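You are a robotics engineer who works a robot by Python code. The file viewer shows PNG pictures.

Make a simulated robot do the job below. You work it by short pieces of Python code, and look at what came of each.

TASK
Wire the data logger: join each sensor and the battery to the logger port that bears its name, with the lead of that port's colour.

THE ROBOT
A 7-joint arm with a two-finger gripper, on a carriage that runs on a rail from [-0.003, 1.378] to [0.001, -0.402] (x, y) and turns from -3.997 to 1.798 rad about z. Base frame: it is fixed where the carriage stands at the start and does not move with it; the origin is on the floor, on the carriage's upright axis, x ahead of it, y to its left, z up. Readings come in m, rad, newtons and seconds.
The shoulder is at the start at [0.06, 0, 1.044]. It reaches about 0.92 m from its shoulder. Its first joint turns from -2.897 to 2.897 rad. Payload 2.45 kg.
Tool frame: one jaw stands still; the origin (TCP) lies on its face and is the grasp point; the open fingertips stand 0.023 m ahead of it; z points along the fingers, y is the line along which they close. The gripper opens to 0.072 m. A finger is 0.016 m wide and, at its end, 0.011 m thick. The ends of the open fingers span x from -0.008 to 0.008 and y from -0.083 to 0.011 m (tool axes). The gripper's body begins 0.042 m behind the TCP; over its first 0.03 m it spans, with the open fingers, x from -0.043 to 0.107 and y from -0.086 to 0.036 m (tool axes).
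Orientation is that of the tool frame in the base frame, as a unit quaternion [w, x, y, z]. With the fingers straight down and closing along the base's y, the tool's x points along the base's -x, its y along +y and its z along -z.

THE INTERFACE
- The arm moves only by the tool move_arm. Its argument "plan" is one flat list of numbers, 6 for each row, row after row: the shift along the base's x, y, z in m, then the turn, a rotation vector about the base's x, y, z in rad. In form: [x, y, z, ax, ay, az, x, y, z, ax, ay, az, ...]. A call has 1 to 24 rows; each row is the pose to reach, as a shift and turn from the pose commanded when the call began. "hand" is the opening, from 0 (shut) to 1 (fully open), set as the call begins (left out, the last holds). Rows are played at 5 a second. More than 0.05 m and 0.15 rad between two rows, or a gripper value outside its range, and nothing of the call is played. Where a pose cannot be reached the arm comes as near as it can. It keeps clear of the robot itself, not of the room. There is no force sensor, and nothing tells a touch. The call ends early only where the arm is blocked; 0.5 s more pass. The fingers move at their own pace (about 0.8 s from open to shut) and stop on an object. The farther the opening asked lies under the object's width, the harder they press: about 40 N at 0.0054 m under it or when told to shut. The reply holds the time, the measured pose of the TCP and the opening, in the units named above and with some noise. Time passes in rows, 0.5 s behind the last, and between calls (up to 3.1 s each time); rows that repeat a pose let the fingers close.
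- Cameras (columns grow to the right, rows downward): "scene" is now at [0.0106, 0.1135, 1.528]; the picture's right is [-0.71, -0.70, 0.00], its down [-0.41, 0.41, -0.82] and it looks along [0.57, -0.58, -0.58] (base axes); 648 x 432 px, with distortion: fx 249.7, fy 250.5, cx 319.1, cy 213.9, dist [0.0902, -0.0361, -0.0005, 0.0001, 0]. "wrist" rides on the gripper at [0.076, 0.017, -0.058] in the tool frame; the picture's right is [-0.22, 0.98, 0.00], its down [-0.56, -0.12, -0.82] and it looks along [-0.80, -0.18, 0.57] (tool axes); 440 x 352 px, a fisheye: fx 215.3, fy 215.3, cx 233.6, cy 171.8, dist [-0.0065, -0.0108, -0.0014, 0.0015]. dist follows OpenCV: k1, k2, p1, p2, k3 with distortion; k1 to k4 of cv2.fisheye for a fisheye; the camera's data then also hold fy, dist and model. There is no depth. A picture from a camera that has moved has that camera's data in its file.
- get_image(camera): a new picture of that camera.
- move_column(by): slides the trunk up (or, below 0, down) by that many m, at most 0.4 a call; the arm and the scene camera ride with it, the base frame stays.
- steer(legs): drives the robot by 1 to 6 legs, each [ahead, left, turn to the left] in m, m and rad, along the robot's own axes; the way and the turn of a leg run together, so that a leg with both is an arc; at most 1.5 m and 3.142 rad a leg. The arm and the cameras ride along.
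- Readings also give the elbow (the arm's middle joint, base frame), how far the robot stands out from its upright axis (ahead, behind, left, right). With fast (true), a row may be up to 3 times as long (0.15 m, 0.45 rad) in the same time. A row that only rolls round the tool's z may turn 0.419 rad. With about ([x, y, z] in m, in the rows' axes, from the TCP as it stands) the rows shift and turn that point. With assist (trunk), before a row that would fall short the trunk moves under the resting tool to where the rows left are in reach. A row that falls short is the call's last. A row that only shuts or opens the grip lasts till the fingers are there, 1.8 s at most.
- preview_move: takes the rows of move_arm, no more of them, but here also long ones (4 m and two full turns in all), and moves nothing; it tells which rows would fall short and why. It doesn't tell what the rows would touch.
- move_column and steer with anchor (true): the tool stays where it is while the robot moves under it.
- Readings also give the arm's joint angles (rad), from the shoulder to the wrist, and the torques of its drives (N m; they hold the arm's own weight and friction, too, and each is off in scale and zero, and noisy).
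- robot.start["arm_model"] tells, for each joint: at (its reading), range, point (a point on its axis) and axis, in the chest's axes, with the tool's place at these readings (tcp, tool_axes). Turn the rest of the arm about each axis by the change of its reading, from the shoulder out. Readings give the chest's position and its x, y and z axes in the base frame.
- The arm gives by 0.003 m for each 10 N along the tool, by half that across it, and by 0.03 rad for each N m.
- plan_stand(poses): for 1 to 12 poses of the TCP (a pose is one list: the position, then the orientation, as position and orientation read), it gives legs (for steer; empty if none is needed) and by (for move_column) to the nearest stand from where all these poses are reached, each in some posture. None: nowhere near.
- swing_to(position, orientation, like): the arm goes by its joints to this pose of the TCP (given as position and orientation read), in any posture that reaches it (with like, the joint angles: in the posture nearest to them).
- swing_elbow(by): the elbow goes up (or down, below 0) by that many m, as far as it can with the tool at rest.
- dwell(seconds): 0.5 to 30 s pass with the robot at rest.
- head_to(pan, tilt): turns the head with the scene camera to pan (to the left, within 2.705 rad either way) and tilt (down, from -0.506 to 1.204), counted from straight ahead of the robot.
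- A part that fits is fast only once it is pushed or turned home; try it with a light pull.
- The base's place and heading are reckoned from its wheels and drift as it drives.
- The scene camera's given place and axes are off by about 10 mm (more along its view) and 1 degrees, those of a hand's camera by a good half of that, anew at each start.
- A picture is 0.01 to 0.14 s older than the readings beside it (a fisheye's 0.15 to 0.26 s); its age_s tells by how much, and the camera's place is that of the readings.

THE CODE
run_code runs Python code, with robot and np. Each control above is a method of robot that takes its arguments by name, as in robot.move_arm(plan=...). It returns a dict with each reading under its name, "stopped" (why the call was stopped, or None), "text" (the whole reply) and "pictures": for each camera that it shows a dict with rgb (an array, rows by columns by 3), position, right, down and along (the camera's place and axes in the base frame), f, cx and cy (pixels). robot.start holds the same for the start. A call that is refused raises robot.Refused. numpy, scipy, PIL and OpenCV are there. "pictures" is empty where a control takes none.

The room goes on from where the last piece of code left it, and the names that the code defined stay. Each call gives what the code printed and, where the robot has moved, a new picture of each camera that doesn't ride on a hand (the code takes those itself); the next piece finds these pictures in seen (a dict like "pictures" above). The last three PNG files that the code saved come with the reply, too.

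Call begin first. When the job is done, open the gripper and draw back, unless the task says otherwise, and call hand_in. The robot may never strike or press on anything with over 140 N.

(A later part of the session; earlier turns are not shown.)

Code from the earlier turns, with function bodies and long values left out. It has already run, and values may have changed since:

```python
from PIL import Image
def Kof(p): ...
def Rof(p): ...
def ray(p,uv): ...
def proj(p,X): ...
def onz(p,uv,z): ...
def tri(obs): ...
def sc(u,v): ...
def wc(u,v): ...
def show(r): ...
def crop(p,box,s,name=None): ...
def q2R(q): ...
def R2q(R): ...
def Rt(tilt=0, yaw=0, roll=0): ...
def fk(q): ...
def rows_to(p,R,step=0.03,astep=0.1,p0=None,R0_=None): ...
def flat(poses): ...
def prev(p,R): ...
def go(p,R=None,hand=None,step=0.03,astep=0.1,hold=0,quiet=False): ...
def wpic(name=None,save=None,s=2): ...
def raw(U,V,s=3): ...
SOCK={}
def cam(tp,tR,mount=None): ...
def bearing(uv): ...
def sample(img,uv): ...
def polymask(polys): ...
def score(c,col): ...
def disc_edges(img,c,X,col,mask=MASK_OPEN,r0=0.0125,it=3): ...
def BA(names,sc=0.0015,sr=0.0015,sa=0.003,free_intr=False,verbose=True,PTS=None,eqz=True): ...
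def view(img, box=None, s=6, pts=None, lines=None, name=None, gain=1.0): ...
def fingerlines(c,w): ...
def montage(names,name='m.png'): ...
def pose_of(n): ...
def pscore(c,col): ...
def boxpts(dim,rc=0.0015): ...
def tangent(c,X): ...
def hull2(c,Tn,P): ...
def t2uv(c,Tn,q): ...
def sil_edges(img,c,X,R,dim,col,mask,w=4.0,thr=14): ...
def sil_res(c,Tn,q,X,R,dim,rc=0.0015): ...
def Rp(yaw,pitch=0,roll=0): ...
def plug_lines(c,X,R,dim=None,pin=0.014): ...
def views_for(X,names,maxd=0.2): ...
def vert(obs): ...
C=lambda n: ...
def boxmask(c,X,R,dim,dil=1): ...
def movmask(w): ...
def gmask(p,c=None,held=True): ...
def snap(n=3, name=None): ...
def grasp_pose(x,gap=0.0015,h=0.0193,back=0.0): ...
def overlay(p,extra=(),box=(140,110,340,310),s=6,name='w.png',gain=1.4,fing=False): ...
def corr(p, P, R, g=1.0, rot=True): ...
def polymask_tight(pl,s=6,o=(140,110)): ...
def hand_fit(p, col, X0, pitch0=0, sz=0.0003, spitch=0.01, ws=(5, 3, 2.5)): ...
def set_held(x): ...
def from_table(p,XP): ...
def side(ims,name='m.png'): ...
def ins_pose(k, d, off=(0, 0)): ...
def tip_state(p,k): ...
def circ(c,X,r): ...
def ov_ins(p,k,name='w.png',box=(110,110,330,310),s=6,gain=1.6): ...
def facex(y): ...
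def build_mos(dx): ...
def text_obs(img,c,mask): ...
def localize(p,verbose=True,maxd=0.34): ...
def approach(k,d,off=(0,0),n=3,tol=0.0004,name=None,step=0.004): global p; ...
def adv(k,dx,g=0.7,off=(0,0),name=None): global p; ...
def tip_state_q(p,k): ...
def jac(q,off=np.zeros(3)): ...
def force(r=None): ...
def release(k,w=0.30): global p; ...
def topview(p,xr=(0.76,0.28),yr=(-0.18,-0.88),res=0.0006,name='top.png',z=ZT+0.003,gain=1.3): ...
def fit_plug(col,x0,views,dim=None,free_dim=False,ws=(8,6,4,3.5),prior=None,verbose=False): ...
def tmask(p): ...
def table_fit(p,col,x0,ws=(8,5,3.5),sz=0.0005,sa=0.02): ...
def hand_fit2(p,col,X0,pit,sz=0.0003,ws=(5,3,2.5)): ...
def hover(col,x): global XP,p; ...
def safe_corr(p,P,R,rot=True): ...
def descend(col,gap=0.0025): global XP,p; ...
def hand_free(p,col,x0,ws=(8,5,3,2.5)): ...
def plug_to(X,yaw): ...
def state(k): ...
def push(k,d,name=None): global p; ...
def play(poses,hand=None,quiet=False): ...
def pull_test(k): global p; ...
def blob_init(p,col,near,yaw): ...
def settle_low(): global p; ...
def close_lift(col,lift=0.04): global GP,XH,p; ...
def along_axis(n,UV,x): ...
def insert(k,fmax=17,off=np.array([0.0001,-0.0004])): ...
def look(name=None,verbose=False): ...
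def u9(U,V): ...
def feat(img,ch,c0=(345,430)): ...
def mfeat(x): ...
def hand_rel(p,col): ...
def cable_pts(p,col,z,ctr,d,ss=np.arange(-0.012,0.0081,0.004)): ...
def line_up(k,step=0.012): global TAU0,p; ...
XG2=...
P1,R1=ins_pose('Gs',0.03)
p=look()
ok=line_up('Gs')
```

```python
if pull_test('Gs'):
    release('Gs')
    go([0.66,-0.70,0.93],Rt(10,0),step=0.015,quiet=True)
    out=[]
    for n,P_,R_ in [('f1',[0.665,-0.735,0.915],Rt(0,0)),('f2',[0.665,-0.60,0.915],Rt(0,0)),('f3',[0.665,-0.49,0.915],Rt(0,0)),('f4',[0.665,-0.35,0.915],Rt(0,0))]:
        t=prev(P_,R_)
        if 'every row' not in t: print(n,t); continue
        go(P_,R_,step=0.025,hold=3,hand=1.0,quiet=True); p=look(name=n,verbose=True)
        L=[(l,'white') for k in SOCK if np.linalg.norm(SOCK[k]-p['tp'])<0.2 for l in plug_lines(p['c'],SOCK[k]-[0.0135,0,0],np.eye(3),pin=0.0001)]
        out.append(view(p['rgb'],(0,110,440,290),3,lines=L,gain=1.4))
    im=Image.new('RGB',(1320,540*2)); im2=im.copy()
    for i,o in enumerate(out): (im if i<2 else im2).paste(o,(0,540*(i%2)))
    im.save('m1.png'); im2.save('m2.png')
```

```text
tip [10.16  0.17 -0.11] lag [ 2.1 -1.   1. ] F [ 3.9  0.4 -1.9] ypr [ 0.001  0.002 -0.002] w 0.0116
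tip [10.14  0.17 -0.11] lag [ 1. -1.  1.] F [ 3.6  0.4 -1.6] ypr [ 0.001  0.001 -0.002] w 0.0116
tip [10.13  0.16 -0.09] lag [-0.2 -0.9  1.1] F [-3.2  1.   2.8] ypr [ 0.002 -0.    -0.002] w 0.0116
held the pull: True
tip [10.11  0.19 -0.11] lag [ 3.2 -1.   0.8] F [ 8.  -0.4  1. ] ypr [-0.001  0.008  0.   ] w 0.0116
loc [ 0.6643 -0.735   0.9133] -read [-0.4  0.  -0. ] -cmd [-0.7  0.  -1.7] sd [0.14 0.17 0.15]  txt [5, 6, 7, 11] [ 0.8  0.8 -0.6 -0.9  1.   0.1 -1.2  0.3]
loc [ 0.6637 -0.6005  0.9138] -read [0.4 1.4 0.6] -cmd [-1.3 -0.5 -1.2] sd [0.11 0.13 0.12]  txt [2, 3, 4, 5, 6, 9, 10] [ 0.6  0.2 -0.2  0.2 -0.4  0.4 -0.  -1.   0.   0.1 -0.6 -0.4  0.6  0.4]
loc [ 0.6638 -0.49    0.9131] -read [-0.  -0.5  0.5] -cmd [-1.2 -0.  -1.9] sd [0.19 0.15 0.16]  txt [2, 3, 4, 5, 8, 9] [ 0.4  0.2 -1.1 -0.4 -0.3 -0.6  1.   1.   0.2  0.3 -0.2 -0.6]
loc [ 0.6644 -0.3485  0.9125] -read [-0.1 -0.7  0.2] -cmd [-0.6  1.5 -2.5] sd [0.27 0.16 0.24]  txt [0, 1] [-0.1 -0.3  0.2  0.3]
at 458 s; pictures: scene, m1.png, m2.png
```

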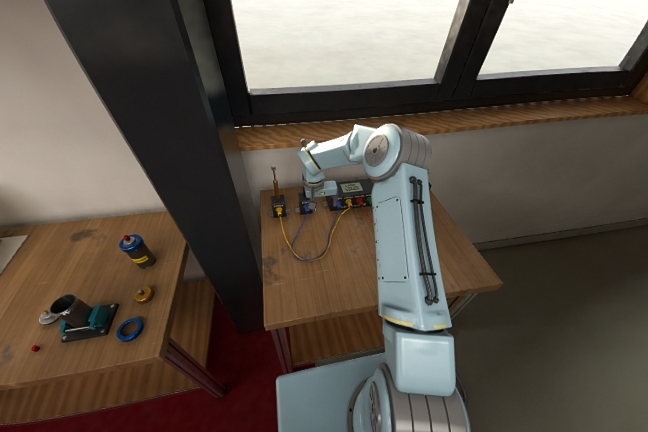

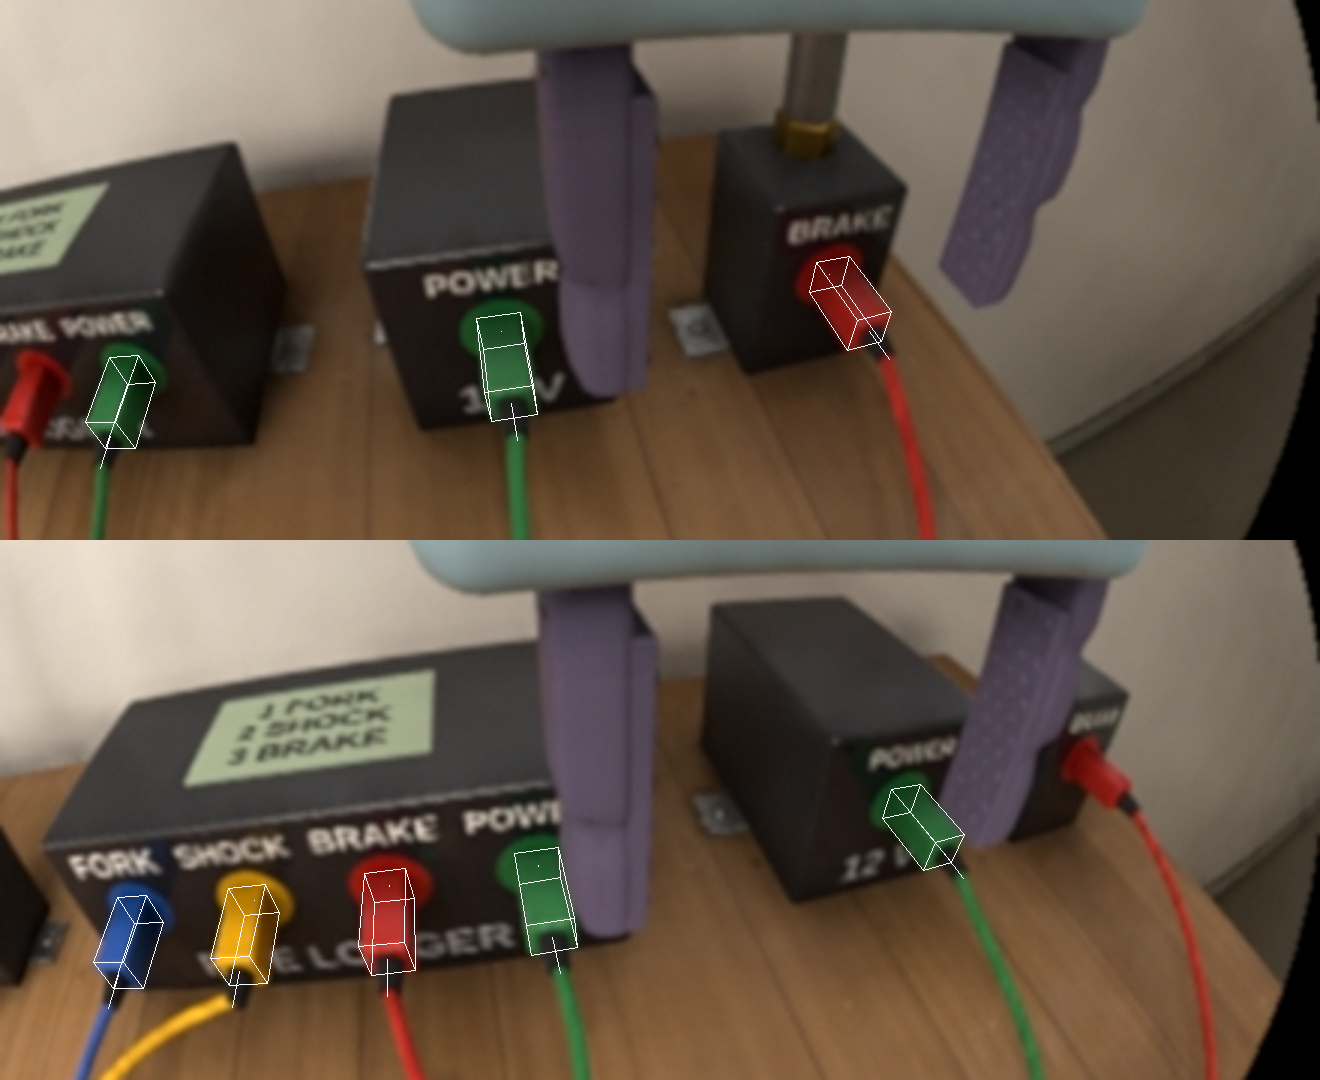

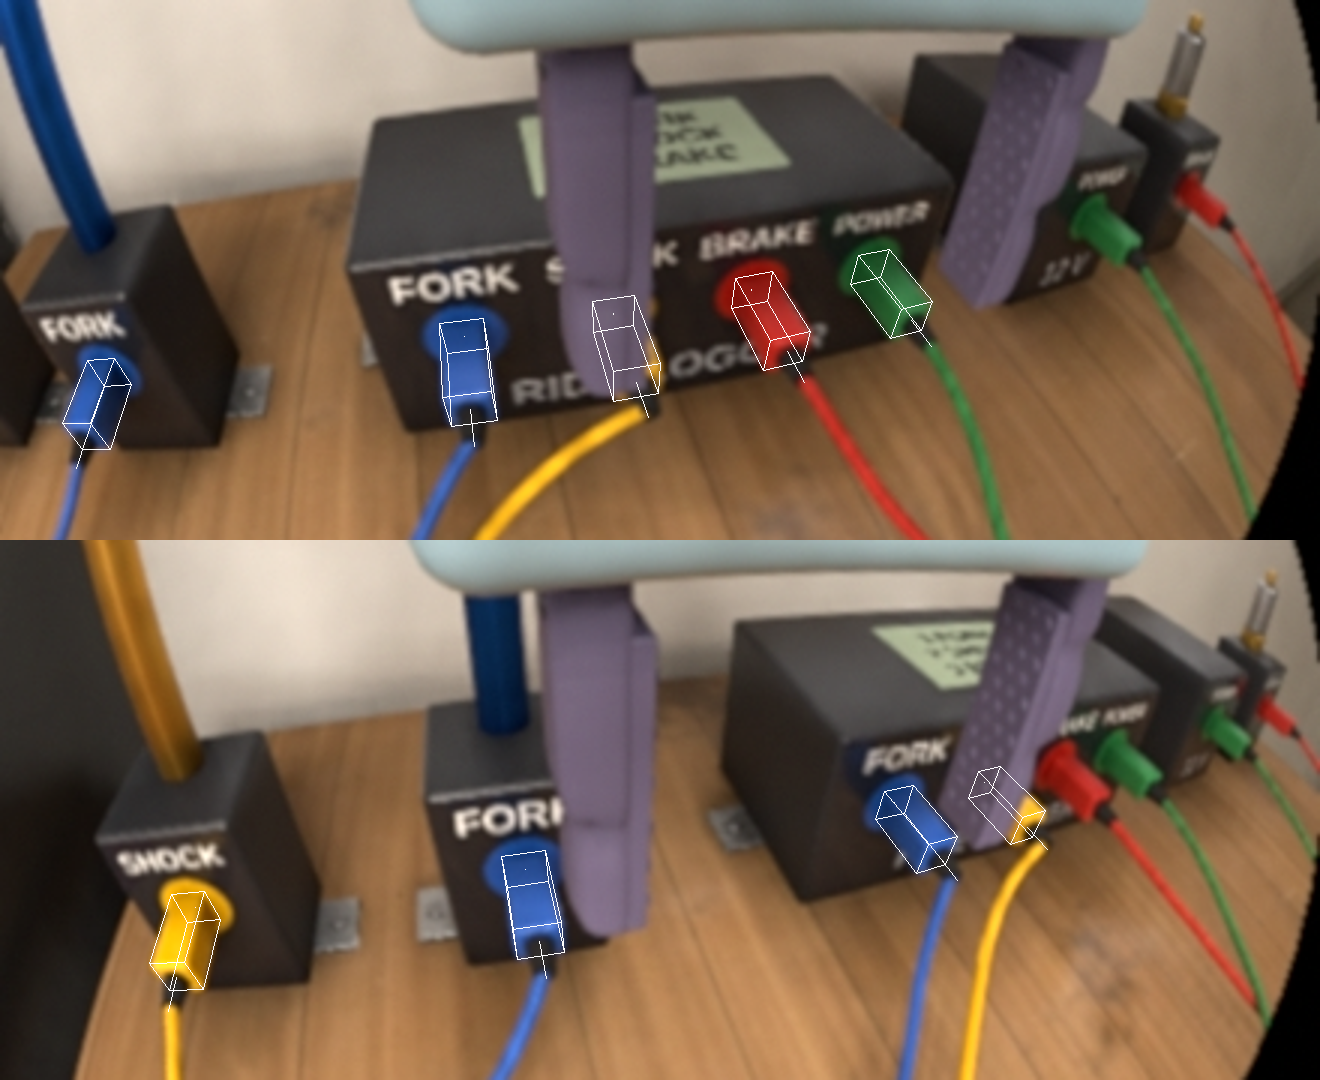

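```python
go([0.55,-0.42,1.0],Rt(0,0),step=0.03,quiet=True)
P_=[0.30,-0.72,1.10]; print(prev(P_,Rt(0)))
go(P_,Rt(0),step=0.035,hold=2,hand=1.0)
r=robot.dwell(seconds=4); print(r['text'])
S=robot.get_image(camera='scene')['pictures']['scene']
crop(S,(240,125,480,345),5,'s.png')
```

```text
every row is in reach
pos [0.3002, -0.7196, 1.0999] err mm [ 0.2  0.4 -0.1] ang [-0.     0.002  0.   ] w 0.0715 q [1.58, 0.25, 0.759, 1.991, -0.52, 1.15, -1.028]
time: 467.1
position: [0.3001, -0.7198, 1.0999]
orientation: [-0.001, 0.0, 1.0, 0.0]
gripper_width: 0.0715
joint angles: [1.58, 0.25, 0.759, 1.991, -0.52, 1.15, -1.028]
joint torques: [0.36, -11.21, 2.49, -7.98, 0.11, -0.11, 0.08]
elbow: [0.0882, -0.5237, 1.4307]
trunk travel left (down, up): [-0.527, 0.063]
robot x, y, heading: [0.0002, -0.3963, 0.006]
stands out: [0.362, 0.228, 1.986, 0.41]
chest position: [0.0013, -0.3966, 1.0429]
chest axes: [[1.0, 0.0049, 0.0], [-0.0049, 1.0, 0.0], [0.0, 0.0, 1.0]]
head pan, tilt: [-0.202, 0.799]
at 467 s; pictures: scene, s.png
```

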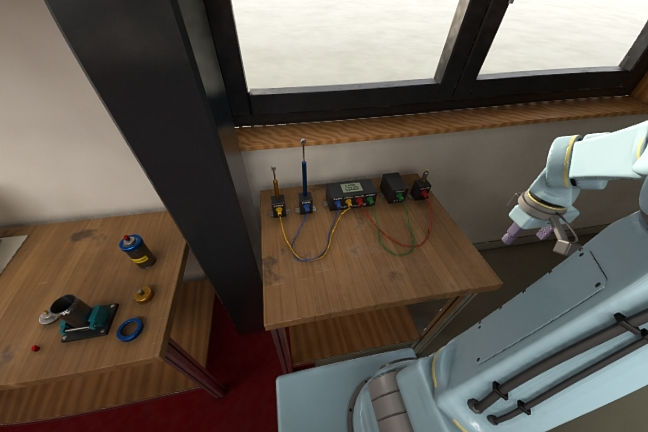

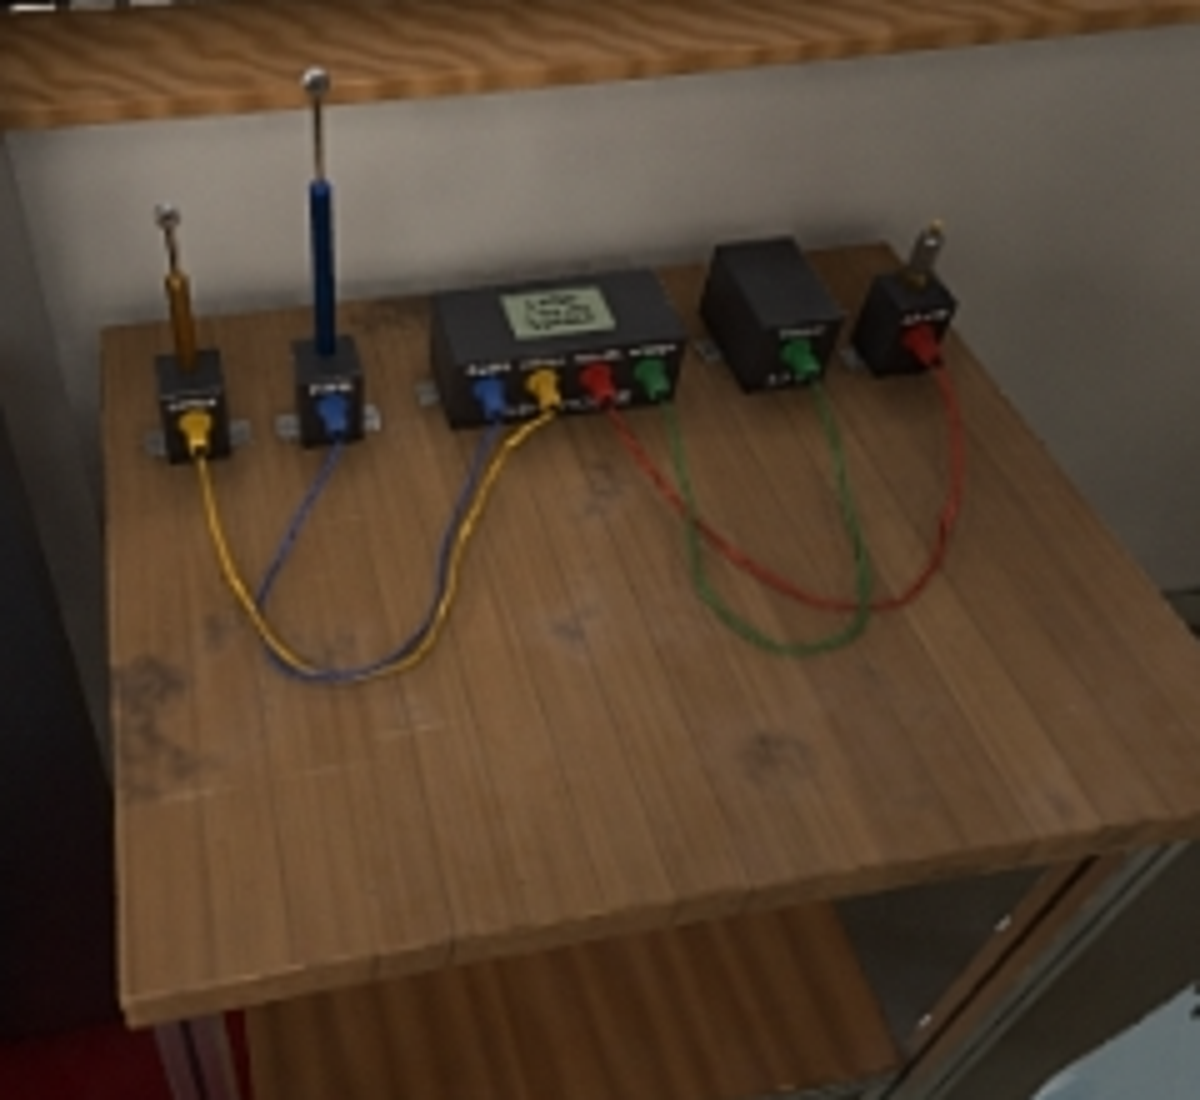

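Request:
hand_in()

```text
Handed in.
```

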